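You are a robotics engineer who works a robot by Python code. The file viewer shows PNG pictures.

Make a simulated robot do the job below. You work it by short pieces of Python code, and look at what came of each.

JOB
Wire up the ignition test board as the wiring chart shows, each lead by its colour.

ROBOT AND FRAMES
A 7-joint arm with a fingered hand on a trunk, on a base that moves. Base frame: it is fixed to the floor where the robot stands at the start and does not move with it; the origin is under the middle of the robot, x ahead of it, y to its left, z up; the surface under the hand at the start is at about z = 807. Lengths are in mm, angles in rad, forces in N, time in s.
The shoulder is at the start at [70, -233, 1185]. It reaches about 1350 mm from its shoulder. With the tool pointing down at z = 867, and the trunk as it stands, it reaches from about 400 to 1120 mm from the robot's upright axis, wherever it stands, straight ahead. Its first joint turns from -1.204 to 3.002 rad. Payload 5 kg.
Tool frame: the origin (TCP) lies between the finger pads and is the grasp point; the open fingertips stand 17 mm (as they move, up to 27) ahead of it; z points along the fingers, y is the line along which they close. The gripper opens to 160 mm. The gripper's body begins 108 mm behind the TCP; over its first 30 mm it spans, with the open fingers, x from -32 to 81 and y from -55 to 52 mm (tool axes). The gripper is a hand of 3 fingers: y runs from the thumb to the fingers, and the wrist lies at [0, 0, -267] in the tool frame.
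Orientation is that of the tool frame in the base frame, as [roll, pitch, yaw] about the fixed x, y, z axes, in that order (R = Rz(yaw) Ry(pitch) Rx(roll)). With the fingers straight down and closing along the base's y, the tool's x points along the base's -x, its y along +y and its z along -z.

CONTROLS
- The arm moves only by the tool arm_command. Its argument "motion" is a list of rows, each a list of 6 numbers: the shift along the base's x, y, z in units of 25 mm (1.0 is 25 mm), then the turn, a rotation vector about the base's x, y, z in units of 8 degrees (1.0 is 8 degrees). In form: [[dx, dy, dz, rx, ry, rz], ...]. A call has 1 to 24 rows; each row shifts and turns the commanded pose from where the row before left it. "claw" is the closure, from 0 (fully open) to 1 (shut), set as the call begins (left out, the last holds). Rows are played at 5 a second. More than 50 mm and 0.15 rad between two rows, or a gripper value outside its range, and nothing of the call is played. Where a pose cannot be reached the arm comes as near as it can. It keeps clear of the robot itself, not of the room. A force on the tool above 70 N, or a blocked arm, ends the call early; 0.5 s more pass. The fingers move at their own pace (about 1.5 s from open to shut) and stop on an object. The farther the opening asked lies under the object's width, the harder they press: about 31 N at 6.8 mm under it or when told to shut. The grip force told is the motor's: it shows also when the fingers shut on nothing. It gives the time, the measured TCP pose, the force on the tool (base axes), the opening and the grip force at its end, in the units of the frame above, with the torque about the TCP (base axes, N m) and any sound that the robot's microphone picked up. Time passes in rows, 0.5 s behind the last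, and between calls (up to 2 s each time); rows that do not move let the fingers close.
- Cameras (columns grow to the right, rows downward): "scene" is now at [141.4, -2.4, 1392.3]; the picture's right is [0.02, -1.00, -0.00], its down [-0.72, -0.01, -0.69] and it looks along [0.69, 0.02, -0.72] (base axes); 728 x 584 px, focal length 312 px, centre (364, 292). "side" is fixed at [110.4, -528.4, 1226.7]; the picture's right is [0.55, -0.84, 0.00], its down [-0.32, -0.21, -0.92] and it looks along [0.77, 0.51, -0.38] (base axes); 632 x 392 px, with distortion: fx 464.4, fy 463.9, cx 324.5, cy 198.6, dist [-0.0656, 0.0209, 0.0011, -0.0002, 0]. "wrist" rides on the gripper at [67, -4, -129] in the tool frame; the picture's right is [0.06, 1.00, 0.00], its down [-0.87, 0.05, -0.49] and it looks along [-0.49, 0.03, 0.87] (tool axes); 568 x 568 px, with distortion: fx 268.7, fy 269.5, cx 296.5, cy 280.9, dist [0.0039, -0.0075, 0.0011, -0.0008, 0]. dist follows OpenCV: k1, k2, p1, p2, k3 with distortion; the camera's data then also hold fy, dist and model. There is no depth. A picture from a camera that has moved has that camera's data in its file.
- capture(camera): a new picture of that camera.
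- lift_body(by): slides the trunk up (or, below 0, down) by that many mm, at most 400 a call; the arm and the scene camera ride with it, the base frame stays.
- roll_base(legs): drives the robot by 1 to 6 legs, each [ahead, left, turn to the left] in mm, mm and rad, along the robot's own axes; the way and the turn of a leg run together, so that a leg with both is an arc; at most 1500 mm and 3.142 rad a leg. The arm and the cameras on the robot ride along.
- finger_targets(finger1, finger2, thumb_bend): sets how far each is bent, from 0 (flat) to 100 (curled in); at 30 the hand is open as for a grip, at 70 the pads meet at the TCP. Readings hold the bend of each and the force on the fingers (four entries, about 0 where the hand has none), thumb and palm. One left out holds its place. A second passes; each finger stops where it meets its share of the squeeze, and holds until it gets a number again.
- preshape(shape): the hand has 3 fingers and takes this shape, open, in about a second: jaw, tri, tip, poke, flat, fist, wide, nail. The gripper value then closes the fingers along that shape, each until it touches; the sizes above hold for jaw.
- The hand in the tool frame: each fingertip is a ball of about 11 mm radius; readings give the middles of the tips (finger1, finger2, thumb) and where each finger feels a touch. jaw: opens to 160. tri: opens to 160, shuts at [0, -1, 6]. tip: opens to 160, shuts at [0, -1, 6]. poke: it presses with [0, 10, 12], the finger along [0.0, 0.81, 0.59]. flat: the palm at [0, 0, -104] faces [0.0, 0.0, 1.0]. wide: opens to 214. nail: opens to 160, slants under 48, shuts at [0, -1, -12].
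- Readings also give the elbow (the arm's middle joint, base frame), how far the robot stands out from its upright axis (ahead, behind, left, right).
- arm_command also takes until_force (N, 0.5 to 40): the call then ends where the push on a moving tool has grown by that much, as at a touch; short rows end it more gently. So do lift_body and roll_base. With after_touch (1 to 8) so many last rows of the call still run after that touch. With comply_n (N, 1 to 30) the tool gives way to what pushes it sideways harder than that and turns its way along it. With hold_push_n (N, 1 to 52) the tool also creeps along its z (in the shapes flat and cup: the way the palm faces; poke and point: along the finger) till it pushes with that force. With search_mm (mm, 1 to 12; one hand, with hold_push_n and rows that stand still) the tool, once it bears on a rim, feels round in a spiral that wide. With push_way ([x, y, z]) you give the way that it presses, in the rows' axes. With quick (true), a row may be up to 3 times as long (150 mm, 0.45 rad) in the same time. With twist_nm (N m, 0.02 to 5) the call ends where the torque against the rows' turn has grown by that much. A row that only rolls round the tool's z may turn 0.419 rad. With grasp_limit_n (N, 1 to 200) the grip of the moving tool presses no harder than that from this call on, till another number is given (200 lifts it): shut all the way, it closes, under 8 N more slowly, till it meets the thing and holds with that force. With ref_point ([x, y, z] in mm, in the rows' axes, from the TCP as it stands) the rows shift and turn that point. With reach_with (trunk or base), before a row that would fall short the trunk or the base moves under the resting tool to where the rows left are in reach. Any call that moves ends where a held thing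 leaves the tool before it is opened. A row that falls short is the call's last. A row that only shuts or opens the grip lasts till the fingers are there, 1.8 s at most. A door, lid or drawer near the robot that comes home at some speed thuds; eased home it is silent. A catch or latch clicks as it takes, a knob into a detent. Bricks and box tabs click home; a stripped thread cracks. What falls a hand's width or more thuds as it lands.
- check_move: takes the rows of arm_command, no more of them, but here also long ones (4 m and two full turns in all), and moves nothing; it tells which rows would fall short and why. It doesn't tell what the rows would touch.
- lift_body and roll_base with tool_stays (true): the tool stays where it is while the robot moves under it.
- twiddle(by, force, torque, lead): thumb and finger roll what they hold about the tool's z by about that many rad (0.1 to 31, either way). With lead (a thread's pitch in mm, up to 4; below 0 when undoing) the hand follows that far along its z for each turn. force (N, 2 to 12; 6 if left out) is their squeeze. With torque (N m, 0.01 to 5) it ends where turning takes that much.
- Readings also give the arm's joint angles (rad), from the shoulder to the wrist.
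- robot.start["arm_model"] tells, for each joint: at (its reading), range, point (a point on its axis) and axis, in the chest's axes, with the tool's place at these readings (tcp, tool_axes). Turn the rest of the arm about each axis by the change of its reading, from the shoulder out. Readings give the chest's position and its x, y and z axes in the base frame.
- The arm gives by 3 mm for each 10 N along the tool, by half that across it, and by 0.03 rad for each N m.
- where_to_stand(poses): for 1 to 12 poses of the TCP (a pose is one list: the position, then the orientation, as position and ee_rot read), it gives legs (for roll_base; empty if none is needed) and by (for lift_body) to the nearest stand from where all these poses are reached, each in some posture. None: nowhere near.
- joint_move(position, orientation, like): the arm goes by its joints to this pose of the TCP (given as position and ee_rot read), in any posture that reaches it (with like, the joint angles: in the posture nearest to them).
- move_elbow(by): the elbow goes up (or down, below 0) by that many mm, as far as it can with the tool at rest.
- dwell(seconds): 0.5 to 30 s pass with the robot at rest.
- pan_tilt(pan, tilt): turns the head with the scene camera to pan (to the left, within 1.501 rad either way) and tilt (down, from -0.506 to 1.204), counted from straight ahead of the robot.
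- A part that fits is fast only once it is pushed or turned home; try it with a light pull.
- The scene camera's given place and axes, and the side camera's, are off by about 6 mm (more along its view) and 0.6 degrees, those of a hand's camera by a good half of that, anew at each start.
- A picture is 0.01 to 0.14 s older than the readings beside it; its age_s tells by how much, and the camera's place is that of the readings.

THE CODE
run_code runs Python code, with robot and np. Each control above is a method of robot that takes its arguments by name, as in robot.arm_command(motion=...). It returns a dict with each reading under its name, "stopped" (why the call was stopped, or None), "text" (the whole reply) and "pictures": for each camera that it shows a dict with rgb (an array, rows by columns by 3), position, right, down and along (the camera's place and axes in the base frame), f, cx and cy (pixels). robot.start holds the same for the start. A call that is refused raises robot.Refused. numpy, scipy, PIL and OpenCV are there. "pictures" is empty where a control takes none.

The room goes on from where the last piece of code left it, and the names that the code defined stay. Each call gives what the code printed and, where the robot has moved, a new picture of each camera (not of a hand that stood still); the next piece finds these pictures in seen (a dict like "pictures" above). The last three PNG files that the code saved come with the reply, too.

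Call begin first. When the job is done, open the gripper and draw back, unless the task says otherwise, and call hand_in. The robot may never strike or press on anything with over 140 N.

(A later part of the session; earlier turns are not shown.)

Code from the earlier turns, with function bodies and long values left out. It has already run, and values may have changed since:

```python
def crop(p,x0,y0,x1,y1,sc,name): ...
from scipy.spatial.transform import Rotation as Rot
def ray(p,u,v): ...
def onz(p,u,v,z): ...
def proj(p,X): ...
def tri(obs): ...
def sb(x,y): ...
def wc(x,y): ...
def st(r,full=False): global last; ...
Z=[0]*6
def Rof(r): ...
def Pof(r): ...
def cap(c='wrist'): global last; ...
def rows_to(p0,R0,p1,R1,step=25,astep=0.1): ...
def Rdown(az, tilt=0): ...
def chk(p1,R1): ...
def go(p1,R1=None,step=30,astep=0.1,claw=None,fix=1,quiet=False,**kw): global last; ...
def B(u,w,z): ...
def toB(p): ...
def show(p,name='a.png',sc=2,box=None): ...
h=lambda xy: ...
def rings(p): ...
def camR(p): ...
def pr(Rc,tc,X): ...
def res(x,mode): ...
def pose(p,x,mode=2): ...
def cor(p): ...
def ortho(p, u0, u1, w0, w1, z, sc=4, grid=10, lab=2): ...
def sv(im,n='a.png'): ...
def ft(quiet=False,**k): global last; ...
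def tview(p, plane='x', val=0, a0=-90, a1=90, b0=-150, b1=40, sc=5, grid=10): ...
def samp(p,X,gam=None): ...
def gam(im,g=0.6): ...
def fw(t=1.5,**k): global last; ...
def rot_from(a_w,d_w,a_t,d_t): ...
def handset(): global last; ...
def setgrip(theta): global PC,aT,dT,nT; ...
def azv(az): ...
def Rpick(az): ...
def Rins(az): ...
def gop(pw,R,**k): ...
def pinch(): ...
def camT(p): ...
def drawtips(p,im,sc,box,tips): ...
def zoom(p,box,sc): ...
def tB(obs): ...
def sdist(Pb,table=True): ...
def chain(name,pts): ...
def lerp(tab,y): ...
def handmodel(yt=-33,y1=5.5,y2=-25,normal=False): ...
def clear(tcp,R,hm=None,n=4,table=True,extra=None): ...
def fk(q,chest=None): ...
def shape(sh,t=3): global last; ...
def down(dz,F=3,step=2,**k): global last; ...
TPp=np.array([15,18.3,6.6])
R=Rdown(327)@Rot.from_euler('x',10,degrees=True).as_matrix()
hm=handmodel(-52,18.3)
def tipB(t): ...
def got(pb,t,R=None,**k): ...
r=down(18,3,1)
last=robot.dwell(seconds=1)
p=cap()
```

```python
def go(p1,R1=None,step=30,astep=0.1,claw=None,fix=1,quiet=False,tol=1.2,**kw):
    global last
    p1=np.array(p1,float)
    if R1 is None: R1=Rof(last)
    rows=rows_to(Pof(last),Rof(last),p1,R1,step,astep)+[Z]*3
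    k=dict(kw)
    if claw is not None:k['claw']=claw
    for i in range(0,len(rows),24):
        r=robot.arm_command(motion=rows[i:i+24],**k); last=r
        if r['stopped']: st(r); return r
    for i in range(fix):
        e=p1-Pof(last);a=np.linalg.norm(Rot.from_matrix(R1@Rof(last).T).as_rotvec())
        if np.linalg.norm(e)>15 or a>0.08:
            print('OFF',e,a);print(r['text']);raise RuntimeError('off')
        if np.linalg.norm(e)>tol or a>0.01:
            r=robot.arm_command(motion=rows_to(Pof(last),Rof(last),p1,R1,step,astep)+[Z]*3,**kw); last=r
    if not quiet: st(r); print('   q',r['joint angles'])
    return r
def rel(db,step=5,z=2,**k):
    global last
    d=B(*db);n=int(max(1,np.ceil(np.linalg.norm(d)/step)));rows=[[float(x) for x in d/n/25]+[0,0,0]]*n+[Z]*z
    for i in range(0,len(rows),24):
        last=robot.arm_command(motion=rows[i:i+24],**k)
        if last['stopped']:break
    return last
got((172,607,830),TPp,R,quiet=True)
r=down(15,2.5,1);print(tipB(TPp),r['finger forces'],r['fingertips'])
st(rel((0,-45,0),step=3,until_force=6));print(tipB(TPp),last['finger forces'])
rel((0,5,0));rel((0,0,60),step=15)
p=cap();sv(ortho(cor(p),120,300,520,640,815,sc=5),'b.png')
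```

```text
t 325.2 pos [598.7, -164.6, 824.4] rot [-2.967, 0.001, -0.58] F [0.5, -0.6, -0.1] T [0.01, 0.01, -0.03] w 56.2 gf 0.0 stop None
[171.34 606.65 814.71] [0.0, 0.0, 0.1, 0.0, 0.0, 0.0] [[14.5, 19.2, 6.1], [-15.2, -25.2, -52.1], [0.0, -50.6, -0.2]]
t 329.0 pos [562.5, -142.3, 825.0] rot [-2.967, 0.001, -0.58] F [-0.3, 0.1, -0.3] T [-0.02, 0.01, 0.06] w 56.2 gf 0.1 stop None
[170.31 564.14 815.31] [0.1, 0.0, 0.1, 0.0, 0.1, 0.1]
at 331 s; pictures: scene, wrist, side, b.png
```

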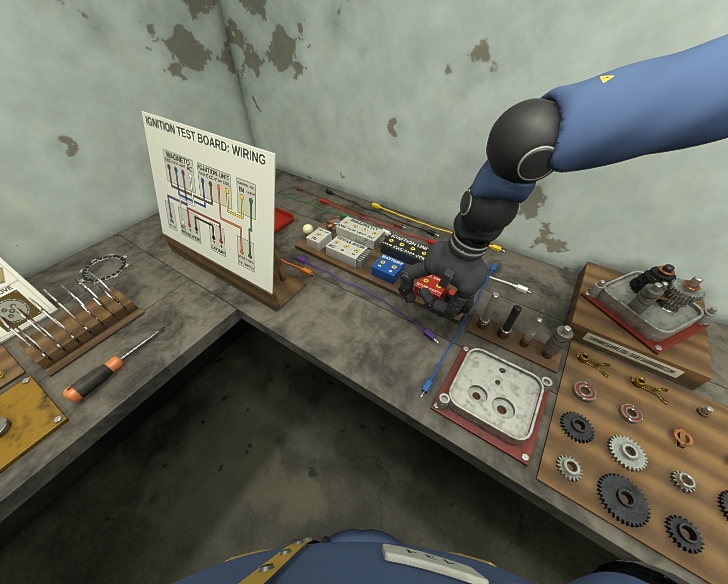

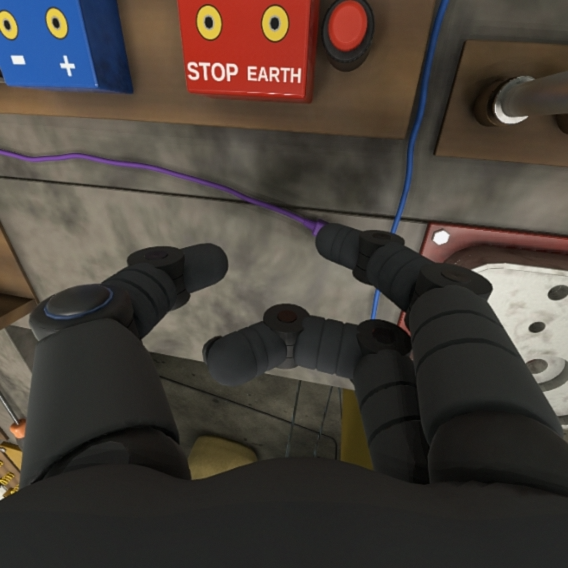

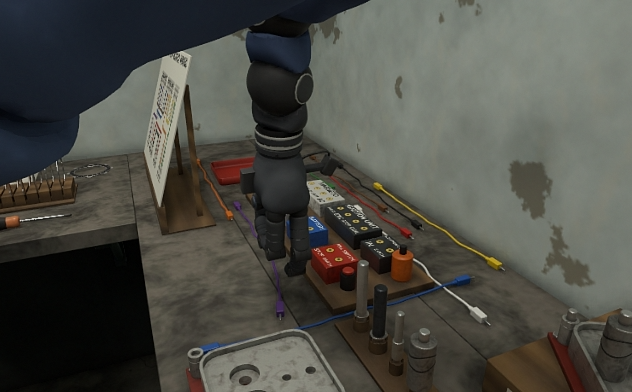

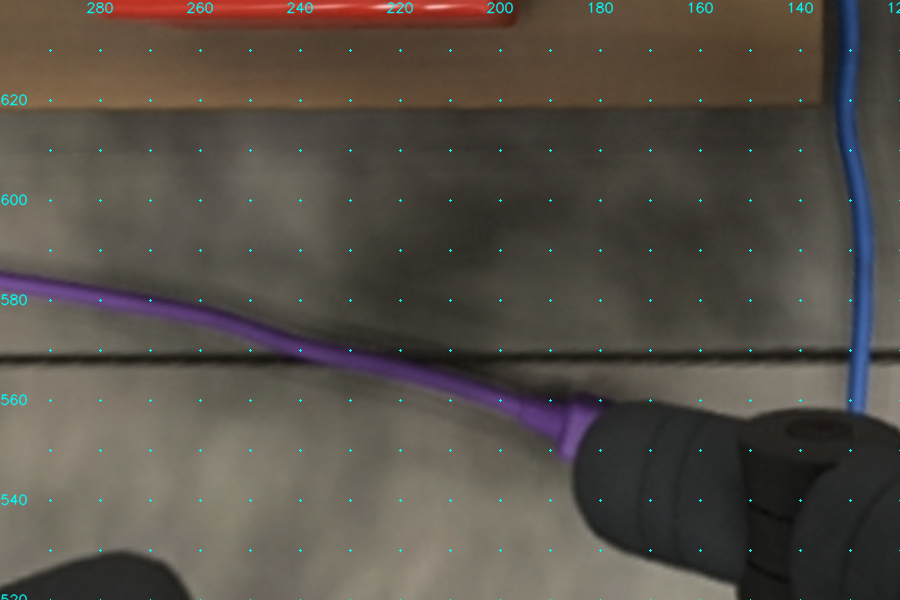

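```python
go(B(260,560,940),Rdown(327),quiet=True)
fw(2,thumb_bend=54);fw(2,finger1=72)
go(B(260,560,940),Rdown(237),quiet=True)
R=Rpick(218)
gop(B(215,560,900),R,quiet=True);gop(B(195,556,860),R)
p=cap();sv(np.hstack([ortho(cor(p),130,230,510,590,814,sc=7),ortho(camT(p),130,230,510,590,814,sc=7)]),'b.png')
```

```text
{'thumb_bend': 54} [[14.5, 19.2, 6.1], [-15.2, -25.2, -52.1], [-0.8, -32.6, -1.7]] [66.0, 100.0, 46.0] [0.0, 0.0, 0.0, 0.1, 0.1, 0.1] w 40.0 gf 0.0 F [0.1, 1.1, -0.9]
{'finger1': 72} [[14.5, 6.5, 4.2], [-15.2, -25.2, -52.1], [-0.8, -32.6, -1.7]] [72.0, 100.0, 46.0] [0.0, 0.0, 0.0, 0.0, 0.0, 0.1] w 27.9 gf 0.0 F [0.6, -0.4, 0.2]
t 348.9 pos [577.6, -132.1, 854.2] rot [-2.842, -0.767, 3.103] F [0.1, 1.2, 0.6] T [0.01, 0.03, -0.02] w 27.9 gf 0.1 stop None
   q [2.044, 0.124, -2.457, 1.752, -1.26, 1.028, 1.098]
at 349 s; pictures: scene, wrist, side, b.png
```

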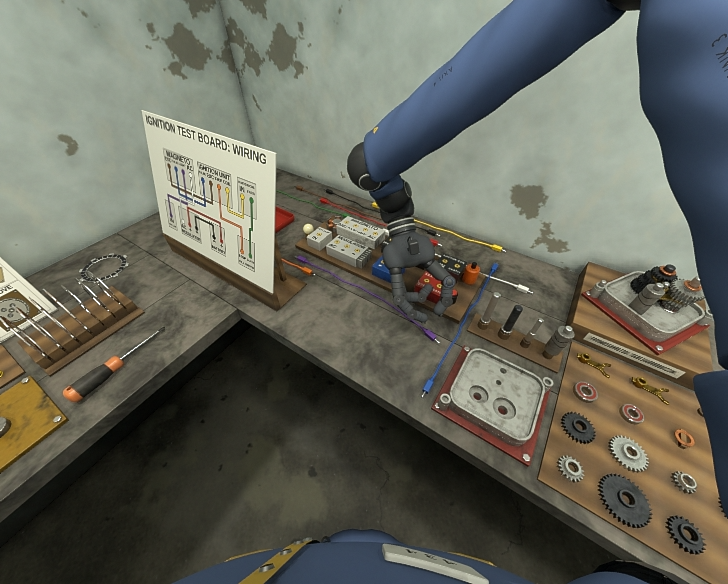

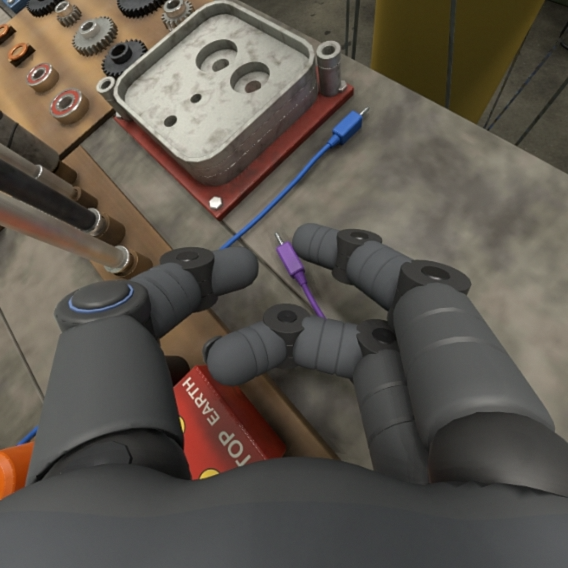

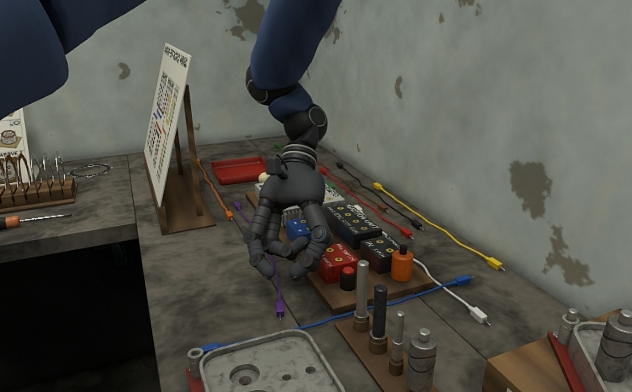

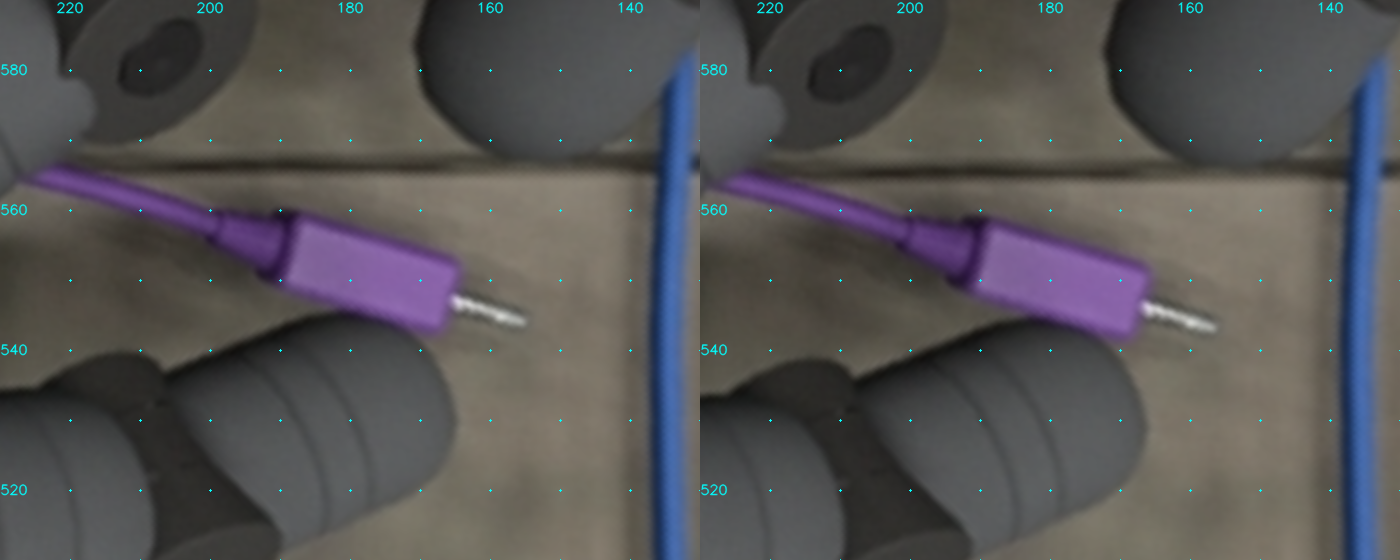

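```python
R=Rpick(220.5);nw=R@nT
tgt=B(179,551.3,814.5)+1.5*nw
print(clear(tgt-R@PC,R))
gop(tgt+[0,0,14],R,fix=2,tol=0.8)
p=cap();a=ortho(cor(p),130,230,510,590,814,sc=6)
r=down(17,2,1);print(toB(pinch()),r['finger forces'],r['fingertips'])
last=robot.dwell(seconds=0.5);st(last);print(toB(pinch()),last['finger forces'],last['fingertips'])
box=(220,190,380,340)
p=cap();b=gam(zoom(p,box,5),.7)
fw(1.5,thumb_bend=70)
p=cap();c=gam(zoom(p,box,5),.7)
sv(np.hstack([b,c]),'a.png')
```

```text
[(-1.9, 'table', 'f1_0'), (13.4, 'kill', 'th2'), (14.2, 'base', 'th1'), (21.6, 'button', 'th1')]
t 351.8 pos [563.0, -143.8, 822.7] rot [-2.839, -0.764, 3.14] F [-0.1, -0.4, -0.1] T [0.02, -0.01, 0.02] w 27.9 gf 0.0 stop None
   q [2.004, 0.138, -2.454, 1.785, -1.241, 0.958, 1.117]
t 355.7 pos [561.9, -143.0, 806.6] rot [-2.837, -0.764, 3.138] F [-0.3, 0.2, -0.2] T [-0.01, 0.01, 0.01] w 27.9 gf 0.1 stop None
[177.74 549.81 813.21] [0.0, 0.0, 0.0, 0.0, 0.0, 0.1] [[14.5, 6.5, 4.2], [-15.2, -25.2, -52.1], [-0.8, -32.6, -1.7]]
t 356.2 pos [561.9, -142.8, 806.7] rot [-2.839, -0.764, 3.138] F [0.3, 0.8, 0.4] T [0.0, 0.03, -0.03] w 27.0 gf 0.1 stop None
[177.9  549.69 813.3 ] [0.0, 0.0, 0.0, 0.0, 0.2, 0.0] [[14.5, 6.5, 4.2], [-15.2, -25.2, -52.1], [-0.8, -32.6, -1.7]]
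{'thumb_bend': 70} [[15.5, 6.1, 2.7], [-15.2, -25.2, -52.1], [0.0, -13.6, 0.6]] [72.0, 100.0, 68.0] [12.6, 0.0, 0.0, 0.1, 20.2, 0.0] w 10.9 gf 16.1 F [1.5, -5.1, 19.6]
at 359 s; pictures: scene, wrist, side, a.png
```

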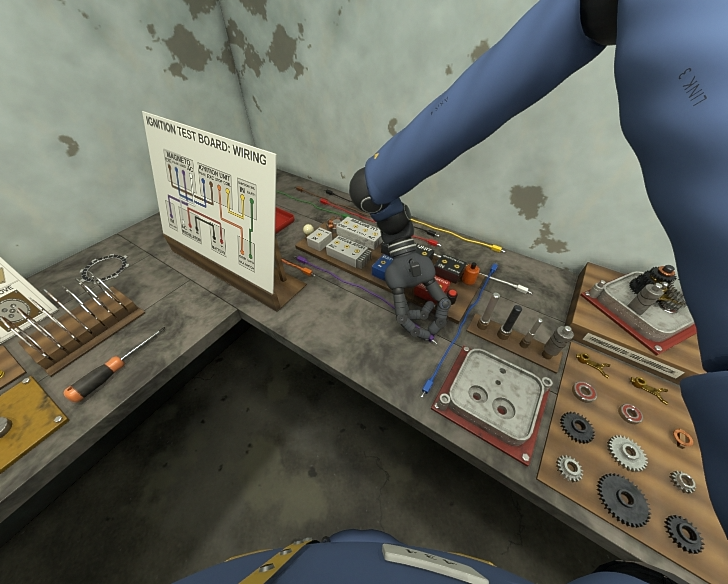

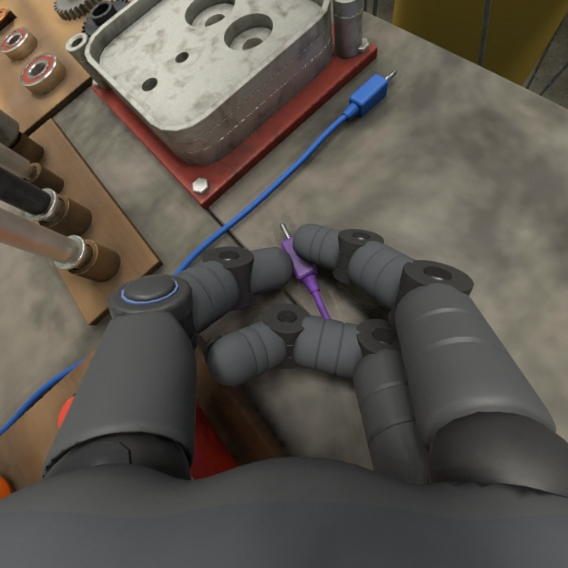

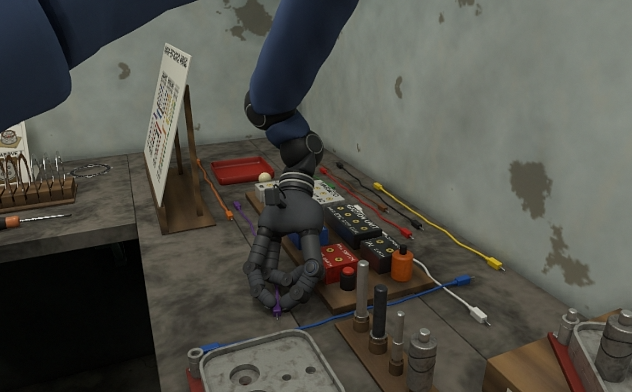

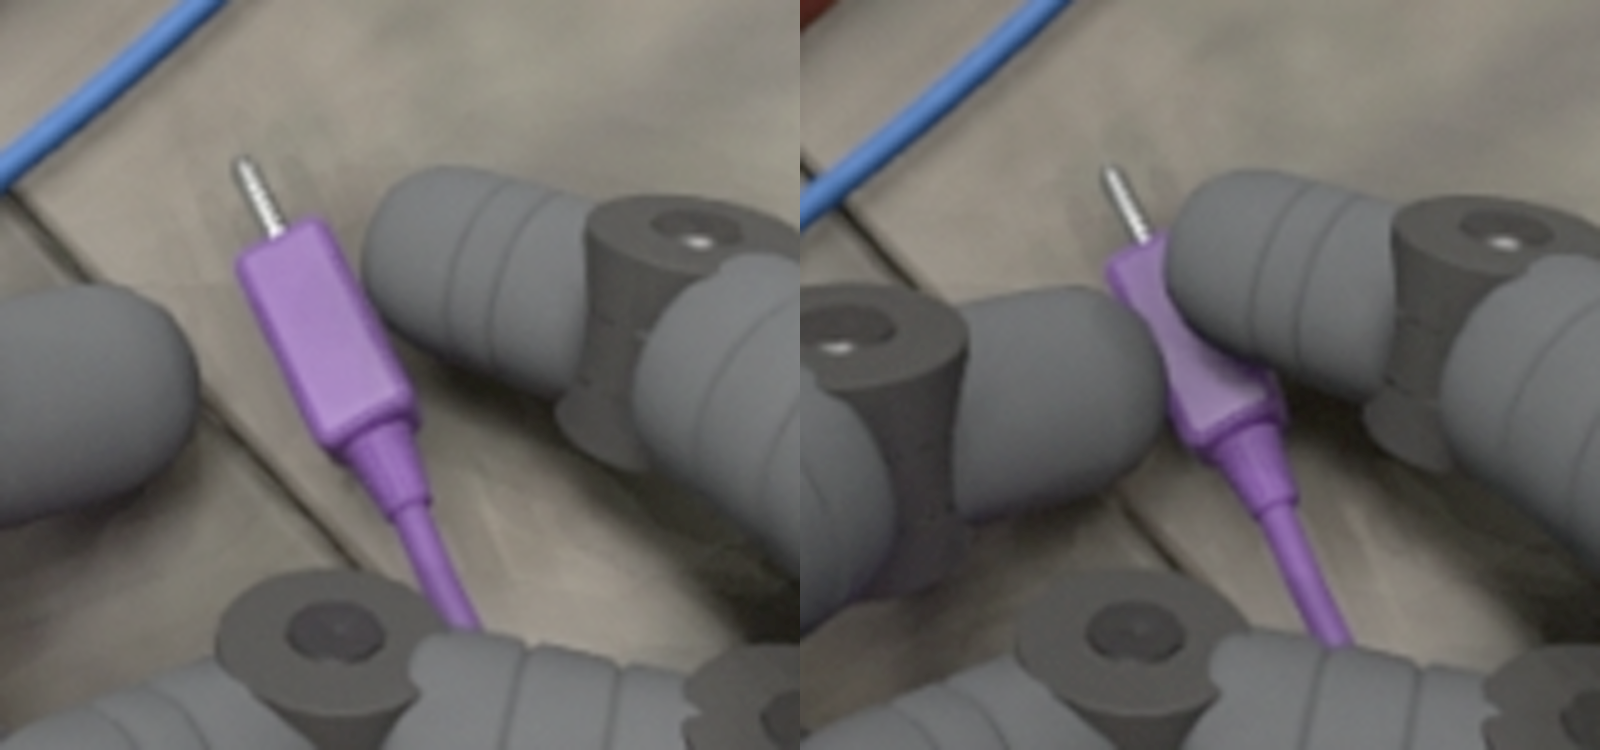

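```python
fw(2,thumb_bend=54)
print(toB(pinch()))
p=cap();b=gam(zoom(p,box,4),.7)
rel((0,0,10));
p=cap();a=ortho(cor(p),130,230,510,590,812,sc=6)
sv(a,'b.png');sv(b,'a.png')
```

```text
{'thumb_bend': 54} [[15.0, 5.8, 3.1], [-15.2, -25.2, -52.1], [0.2, -32.5, -2.2]] [72.0, 100.0, 46.0] [0.1, 0.1, 0.0, 0.1, 0.0, 0.0] w 27.1 gf 0.1 F [0.4, 0.1, 0.5]
[177.2 549.9 814. ]
at 363 s; pictures: scene, wrist, side, b.png, a.png
```

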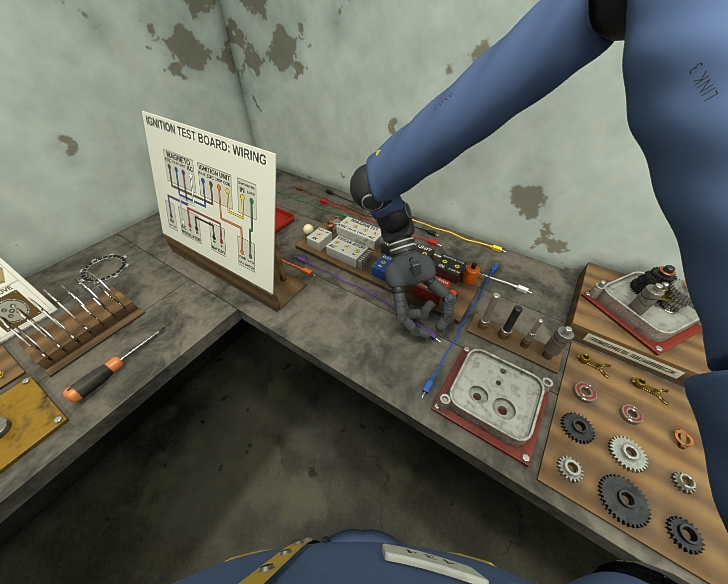

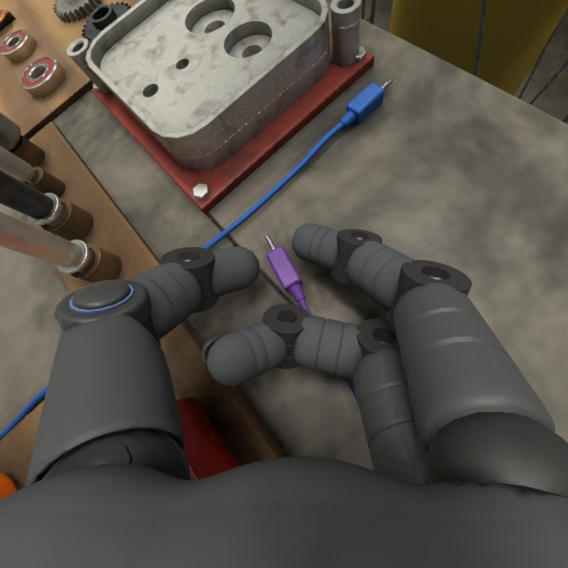

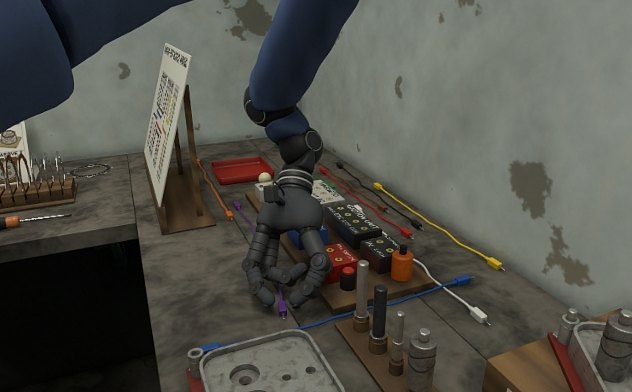

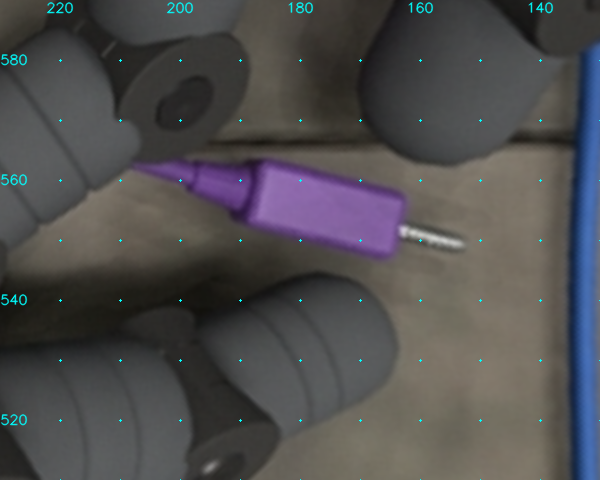

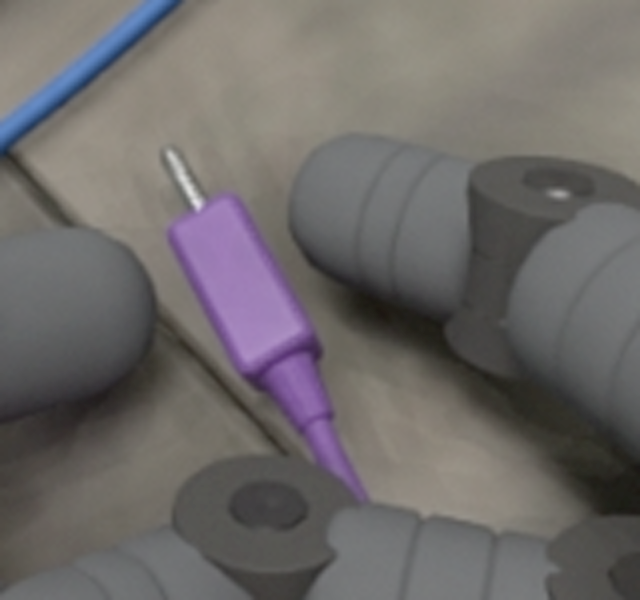

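```python
R=Rpick(223);nw=R@nT
tgt=B(176.5,555.3,812)+1.5*nw
gop(tgt+[0,0,8],R,fix=2,tol=0.8,quiet=True)
r=down(20,2,0.8);print(toB(pinch()),r['finger forces'],r['fingertips'])
last=robot.dwell(seconds=0.5);st(last);print(toB(pinch()),last['finger forces'],last['fingertips'])
box=(220,190,380,340);ims=[gam(zoom(cap(),box,3.5),.7)]
for b in (58,60):
    fw(1,thumb_bend=b);ims.append(gam(zoom(cap(),box,3.5),.7))
sv(np.hstack(ims),'a.png')
q=cap('side');sv(gam(zoom(q,(240,260,340,340),9),.7),'b.png')
```

```text
t 368.7 pos [563.8, -145.8, 807.1] rot [-2.84, -0.757, -3.099] F [-1.0, -0.8, -0.3] T [-0.02, 0.02, 0.0] w 26.7 gf 0.1 stop stopped in row 11: the force on the tool changed by as much as was asked; the commanded pose now lies on the row's line, as far along as the tool got
[176.43 553.28 813.67] [0.0, 0.0, 0.0, 0.0, 0.0, 0.0] [[15.0, 5.8, 3.1], [-15.2, -25.2, -52.1], [-0.7, -31.9, -3.7]]
t 369.2 pos [564.2, -145.8, 806.4] rot [-2.841, -0.754, -3.1] F [0.4, -0.9, 0.1] T [0.05, 0.01, -0.07] w 26.7 gf 0.2 stop None
[176.63 553.58 812.95] [0.0, 0.1, 0.0, 0.0, 0.1, 0.1] [[15.0, 5.8, 3.1], [-15.2, -25.2, -52.1], [-0.7, -31.9, -3.7]]
{'thumb_bend': 58} [[15.0, 5.8, 3.1], [-15.2, -25.2, -52.1], [-0.2, -27.2, -3.8]] [72.0, 100.0, 58.0] [0.0, 0.0, 0.0, 0.0, 1.6, 0.0] w 22.0 gf 1.4 F [-0.3, 1.0, 0.7]
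{'thumb_bend': 60} [[15.1, 1.5, 2.3], [-15.2, -25.2, -52.1], [0.6, -27.4, -3.1]] [73.0, 100.0, 57.0] [0.1, 0.0, 0.1, 0.0, 0.1, 0.0] w 18.3 gf 0.3 F [0.3, 0.5, -0.3]
at 374 s; pictures: scene, wrist, side, a.png, b.png
```

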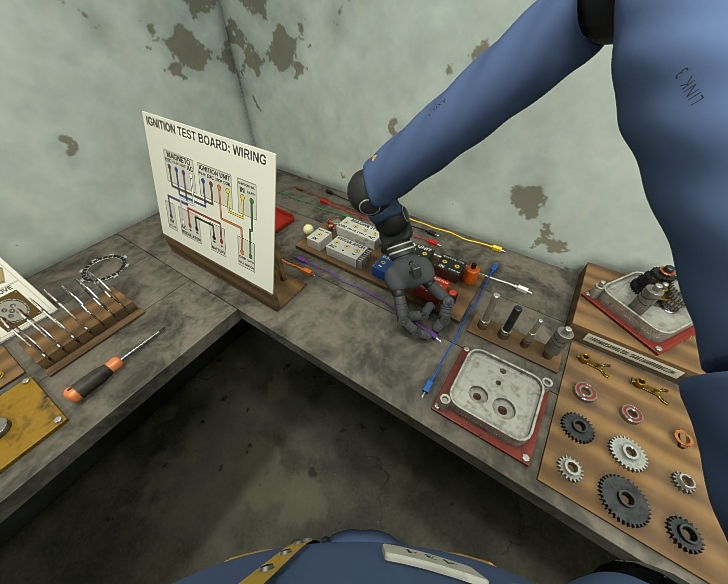

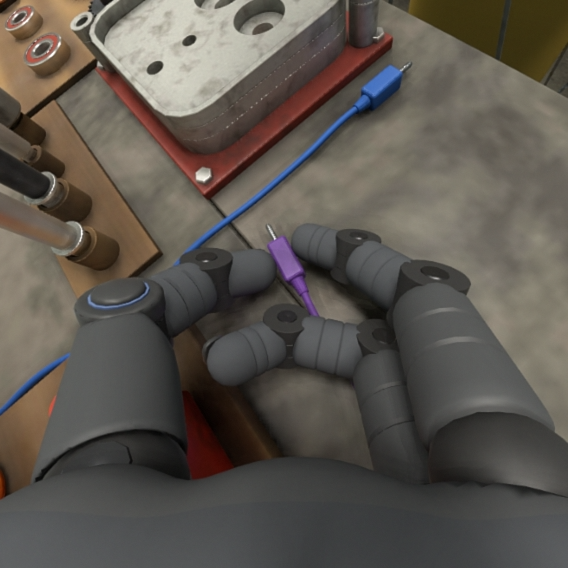

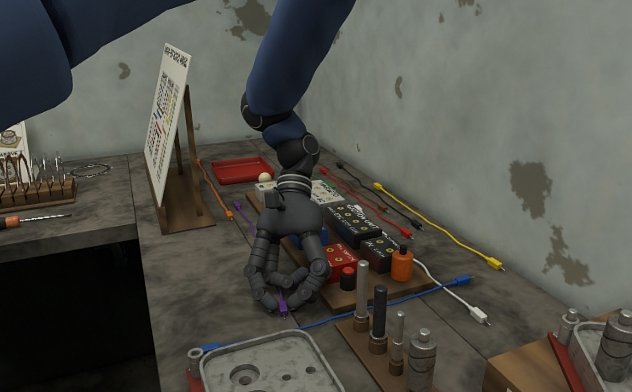

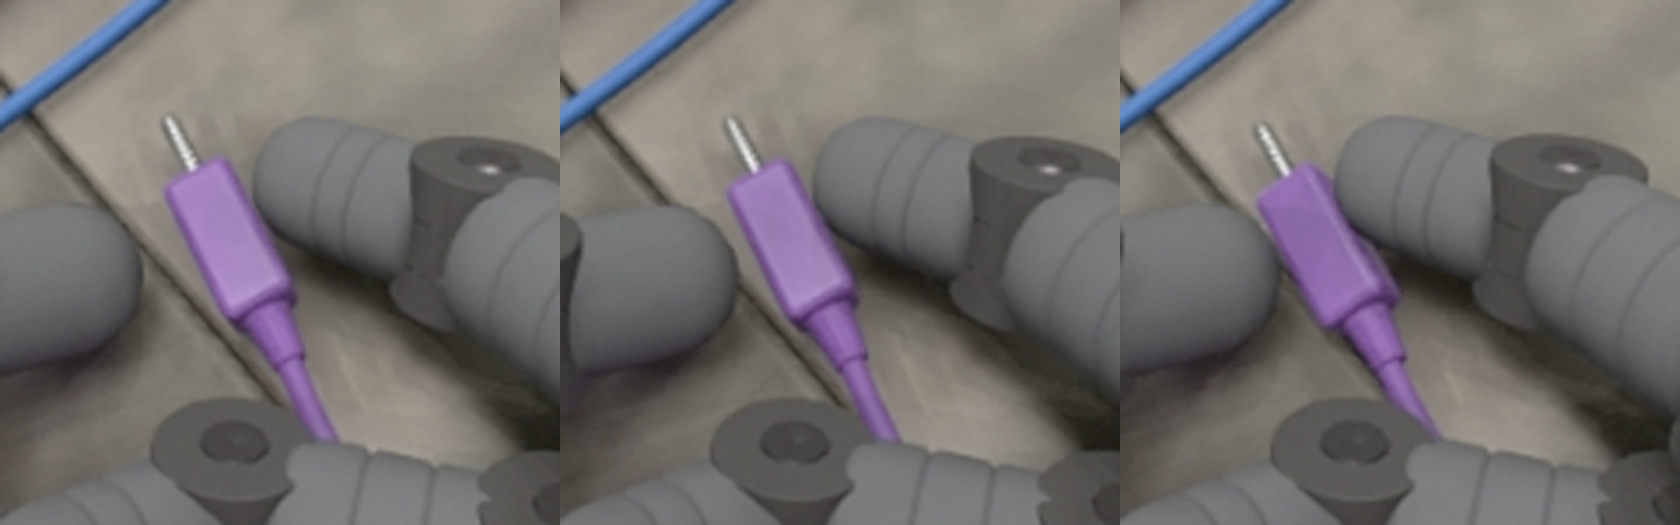

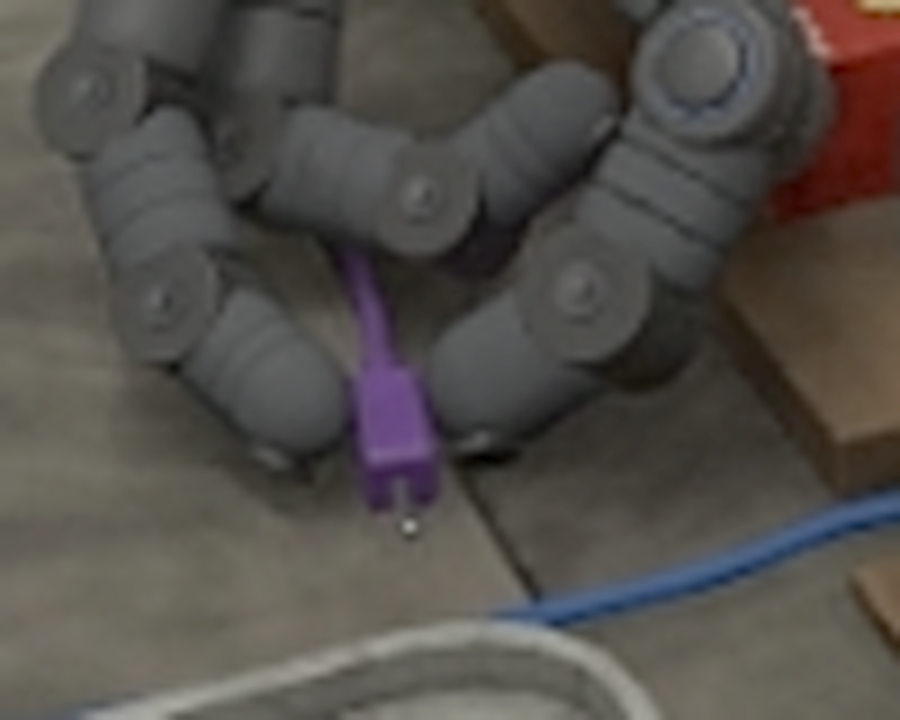

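```python
fw(1.5,thumb_bend=54,finger1=70)
rel((0,0,8),grasp_limit_n=5)
fw(1.5,thumb_bend=56,finger1=71.5)
p=cap();sv(ortho(camT(p),130,230,510,590,812,sc=7),'b.png');print(toB(pinch()))
```

```text
{'thumb_bend': 54, 'finger1': 70} [[15.1, 6.6, 5.6], [-15.2, -25.2, -52.1], [0.1, -30.4, -4.5]] [71.0, 100.0, 55.0] [3.9, 0.0, 0.0, 0.0, 0.1, 0.0] w 27.2 gf 2.5 F [0.5, 1.4, 5.1]
{'thumb_bend': 56, 'finger1': 71.5} [[15.3, 7.4, 5.0], [-15.2, -25.2, -52.1], [-0.2, -26.9, -5.6]] [71.0, 100.0, 56.0] [0.1, 0.1, 0.1, 0.0, 0.0, 0.0] w 24.9 gf 0.1 F [0.8, 0.0, 0.7]
[178.78 553.07 821.85]
at 381 s; pictures: scene, wrist, side, b.png
```

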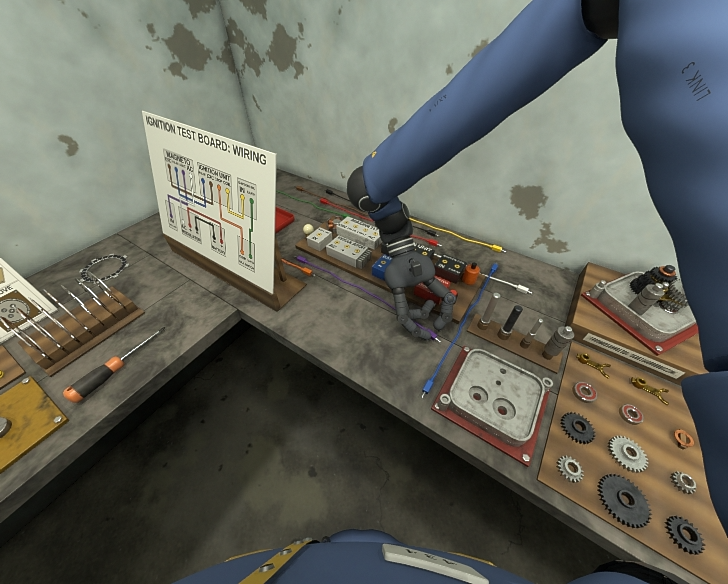

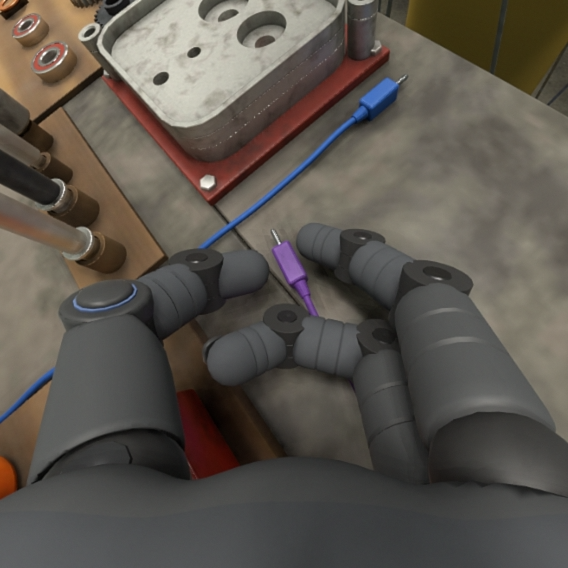

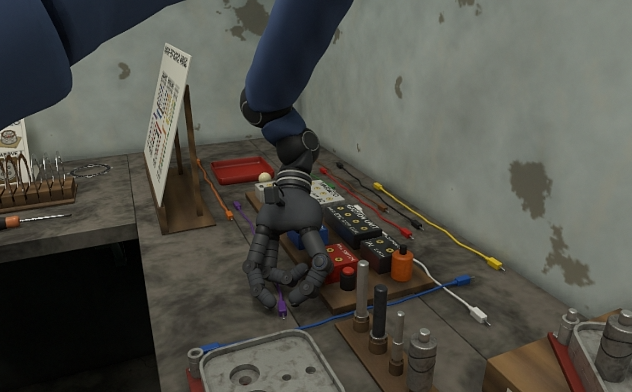

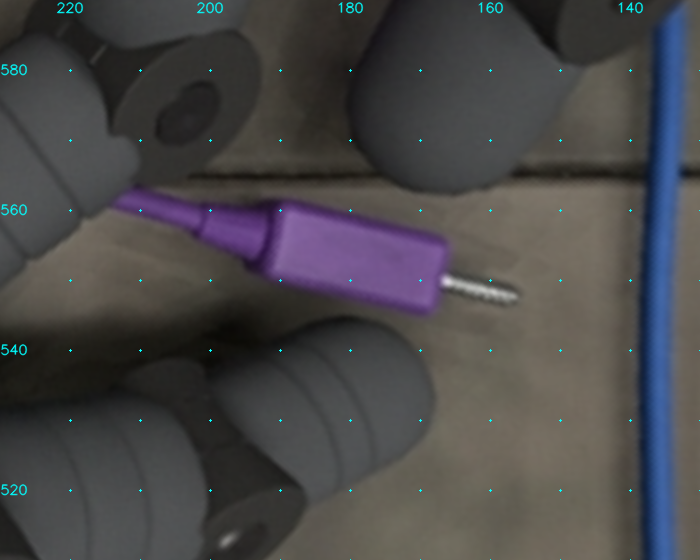

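```python
TH=np.array([0,-21.8,-5.5]);F1=np.array([15,7.2,4.8]);setgrip(45);print(nT,aT,dT,PC)
R=Rpick(224);R=Rot.from_rotvec(azv(224)*np.radians(1.5)).as_matrix()@R;print(R@(TH-F1))
nw=R@nT
tgt=B(180,553.8,813)+1.5*nw
gop(tgt+[0,0,6],R,fix=2,tol=0.8,quiet=True)
r=down(12,2.5,0.6);print(toB(pinch()),r['finger forces'],r['fingertips'])
last=robot.dwell(seconds=0.5);st(last);print(toB(pinch()),last['finger forces'],last['fingertips'])
box=(220,190,380,340);ims=[gam(zoom(cap(),box,3.5),.7)]
fw(1,thumb_bend=63);ims.append(gam(zoom(cap(),box,3.5),.7))
rel((0,0,15),step=2);st(last);print(last['finger forces'],last['fingertips']);ims.append(gam(zoom(cap(),box,3.5),.7))
sv(np.hstack(ims),'a.png')
q=cap('side');sv(gam(zoom(q,(240,250,340,330),9),.7),'b.png')
```

```text
[0.44 0.85 0.3 ] [ 0.53 -0.51  0.67] [-0.73  0.14  0.67] [ 7.5  -7.3  -0.35]
[ 23.77 -24.62   0.9 ]
t 386.6 pos [563.5, -143.2, 807.4] rot [-2.919, -0.794, -3.08] F [-0.1, 0.4, -1.0] T [0.02, -0.02, 0.02] w 25.6 gf 0.0 stop stopped in row 11: the force on the tool changed by as much as was asked; the commanded pose now lies on the row's line, as far along as the tool got
[179.07 551.63 814.12] [0.0, 0.0, 0.0, 0.0, 0.1, 0.1] [[15.3, 7.4, 5.0], [-15.2, -25.2, -52.1], [0.5, -28.3, -5.8]]
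t 387.1 pos [563.7, -143.1, 807.7] rot [-2.919, -0.794, -3.08] F [0.3, -0.1, 1.3] T [-0.01, -0.03, 0.02] w 24.8 gf 0.3 stop None
[179.27 551.74 814.42] [0.0, 0.1, 0.0, 0.1, 0.8, 0.0] [[15.3, 7.4, 5.0], [-15.2, -25.2, -52.1], [0.1, -26.7, -5.1]]
{'thumb_bend': 63} [[15.3, 7.4, 5.0], [-15.2, -25.2, -52.1], [0.7, -23.5, -4.8]] [71.0, 100.0, 59.0] [0.0, 0.0, 0.0, 0.0, 1.3, 0.0] w 21.7 gf 0.2 F [-0.7, -0.1, 1.2]
t 391.3 pos [564.7, -144.1, 823.0] rot [-2.92, -0.8, -3.081] F [0.4, -1.1, 0.6] T [0.01, 0.0, -0.02] w 21.5 gf 0.1 stop None
[0.1, 0.1, 0.0, 0.0, 0.0, 0.1] [[15.3, 7.4, 5.0], [-15.2, -25.2, -52.1], [-0.3, -22.9, -5.6]]
at 391 s; pictures: scene, wrist, side, a.png, b.png
```

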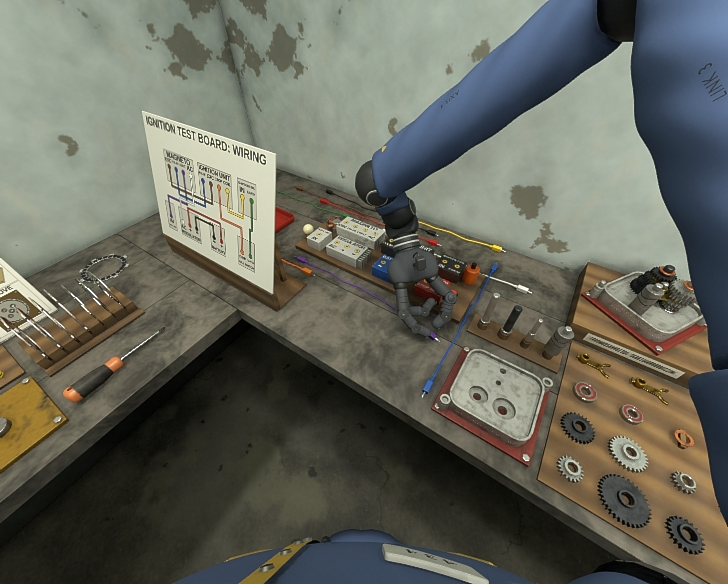

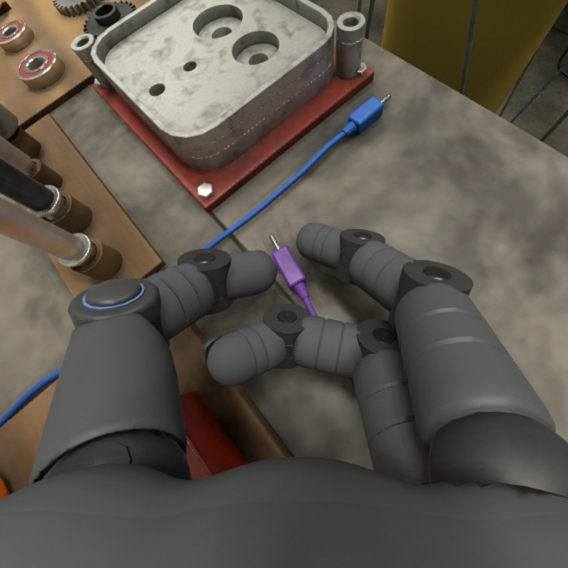

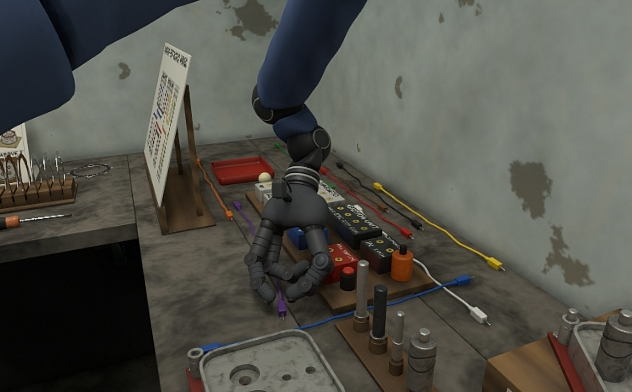

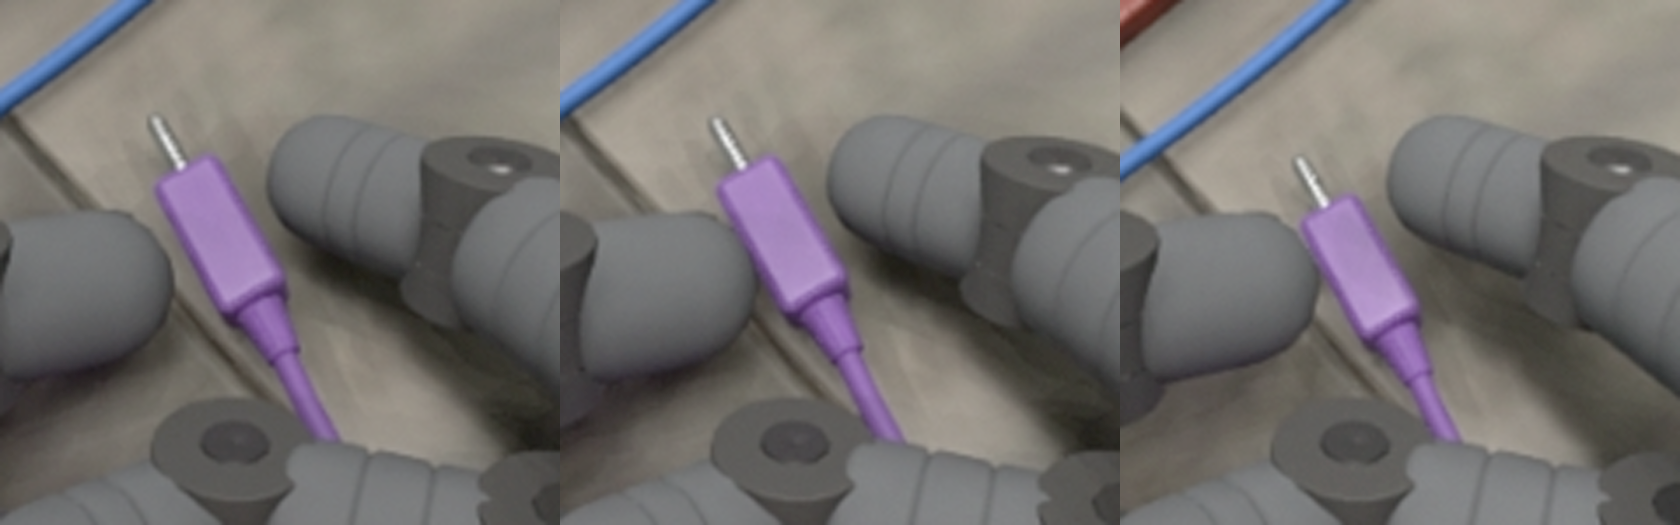

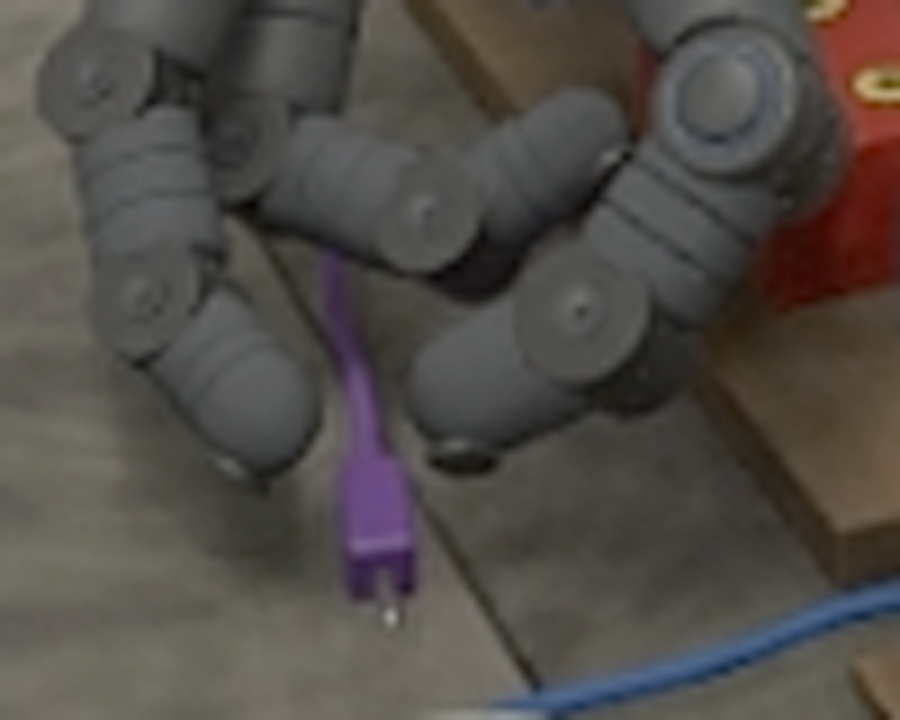

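```python
rel((0,0,60),step=15)
go(B(220,550,900),Rdown(224),quiet=True)
shape('jaw',3.5);shape('nail',1)
last=robot.arm_command(motion=[Z]*12,claw=0.86);print(last['fingertips'],last['width'])
R=Rdown(224)
go(B(177.5,553.3,835),R,fix=2,tol=0.8)
p=cap();sv(ortho(camT(p),130,230,510,590,812,sc=7),'b.png')
```

```text
jaw [[15.4, 91.7, 6.5], [-15.1, 90.1, 5.4], [0.1, -92.0, 4.8]]
nail [[15.4, 91.7, 6.5], [-15.1, 90.1, 5.4], [0.1, -92.0, 4.8]]
[[15.2, 21.9, -11.7], [-15.1, 22.5, -11.9], [0.3, -22.8, -12.6]] 23.0
t 410.9 pos [559.3, -151.6, 835.2] rot [3.141, 0.006, -2.379] F [-0.2, 0.5, 0.5] T [-0.04, -0.02, -0.01] w 23.0 gf 0.2 stop None
   q [2.072, 0.6, -2.18, 2.314, -1.075, 0.094, 0.852]
at 411 s; pictures: scene, wrist, side, b.png
```

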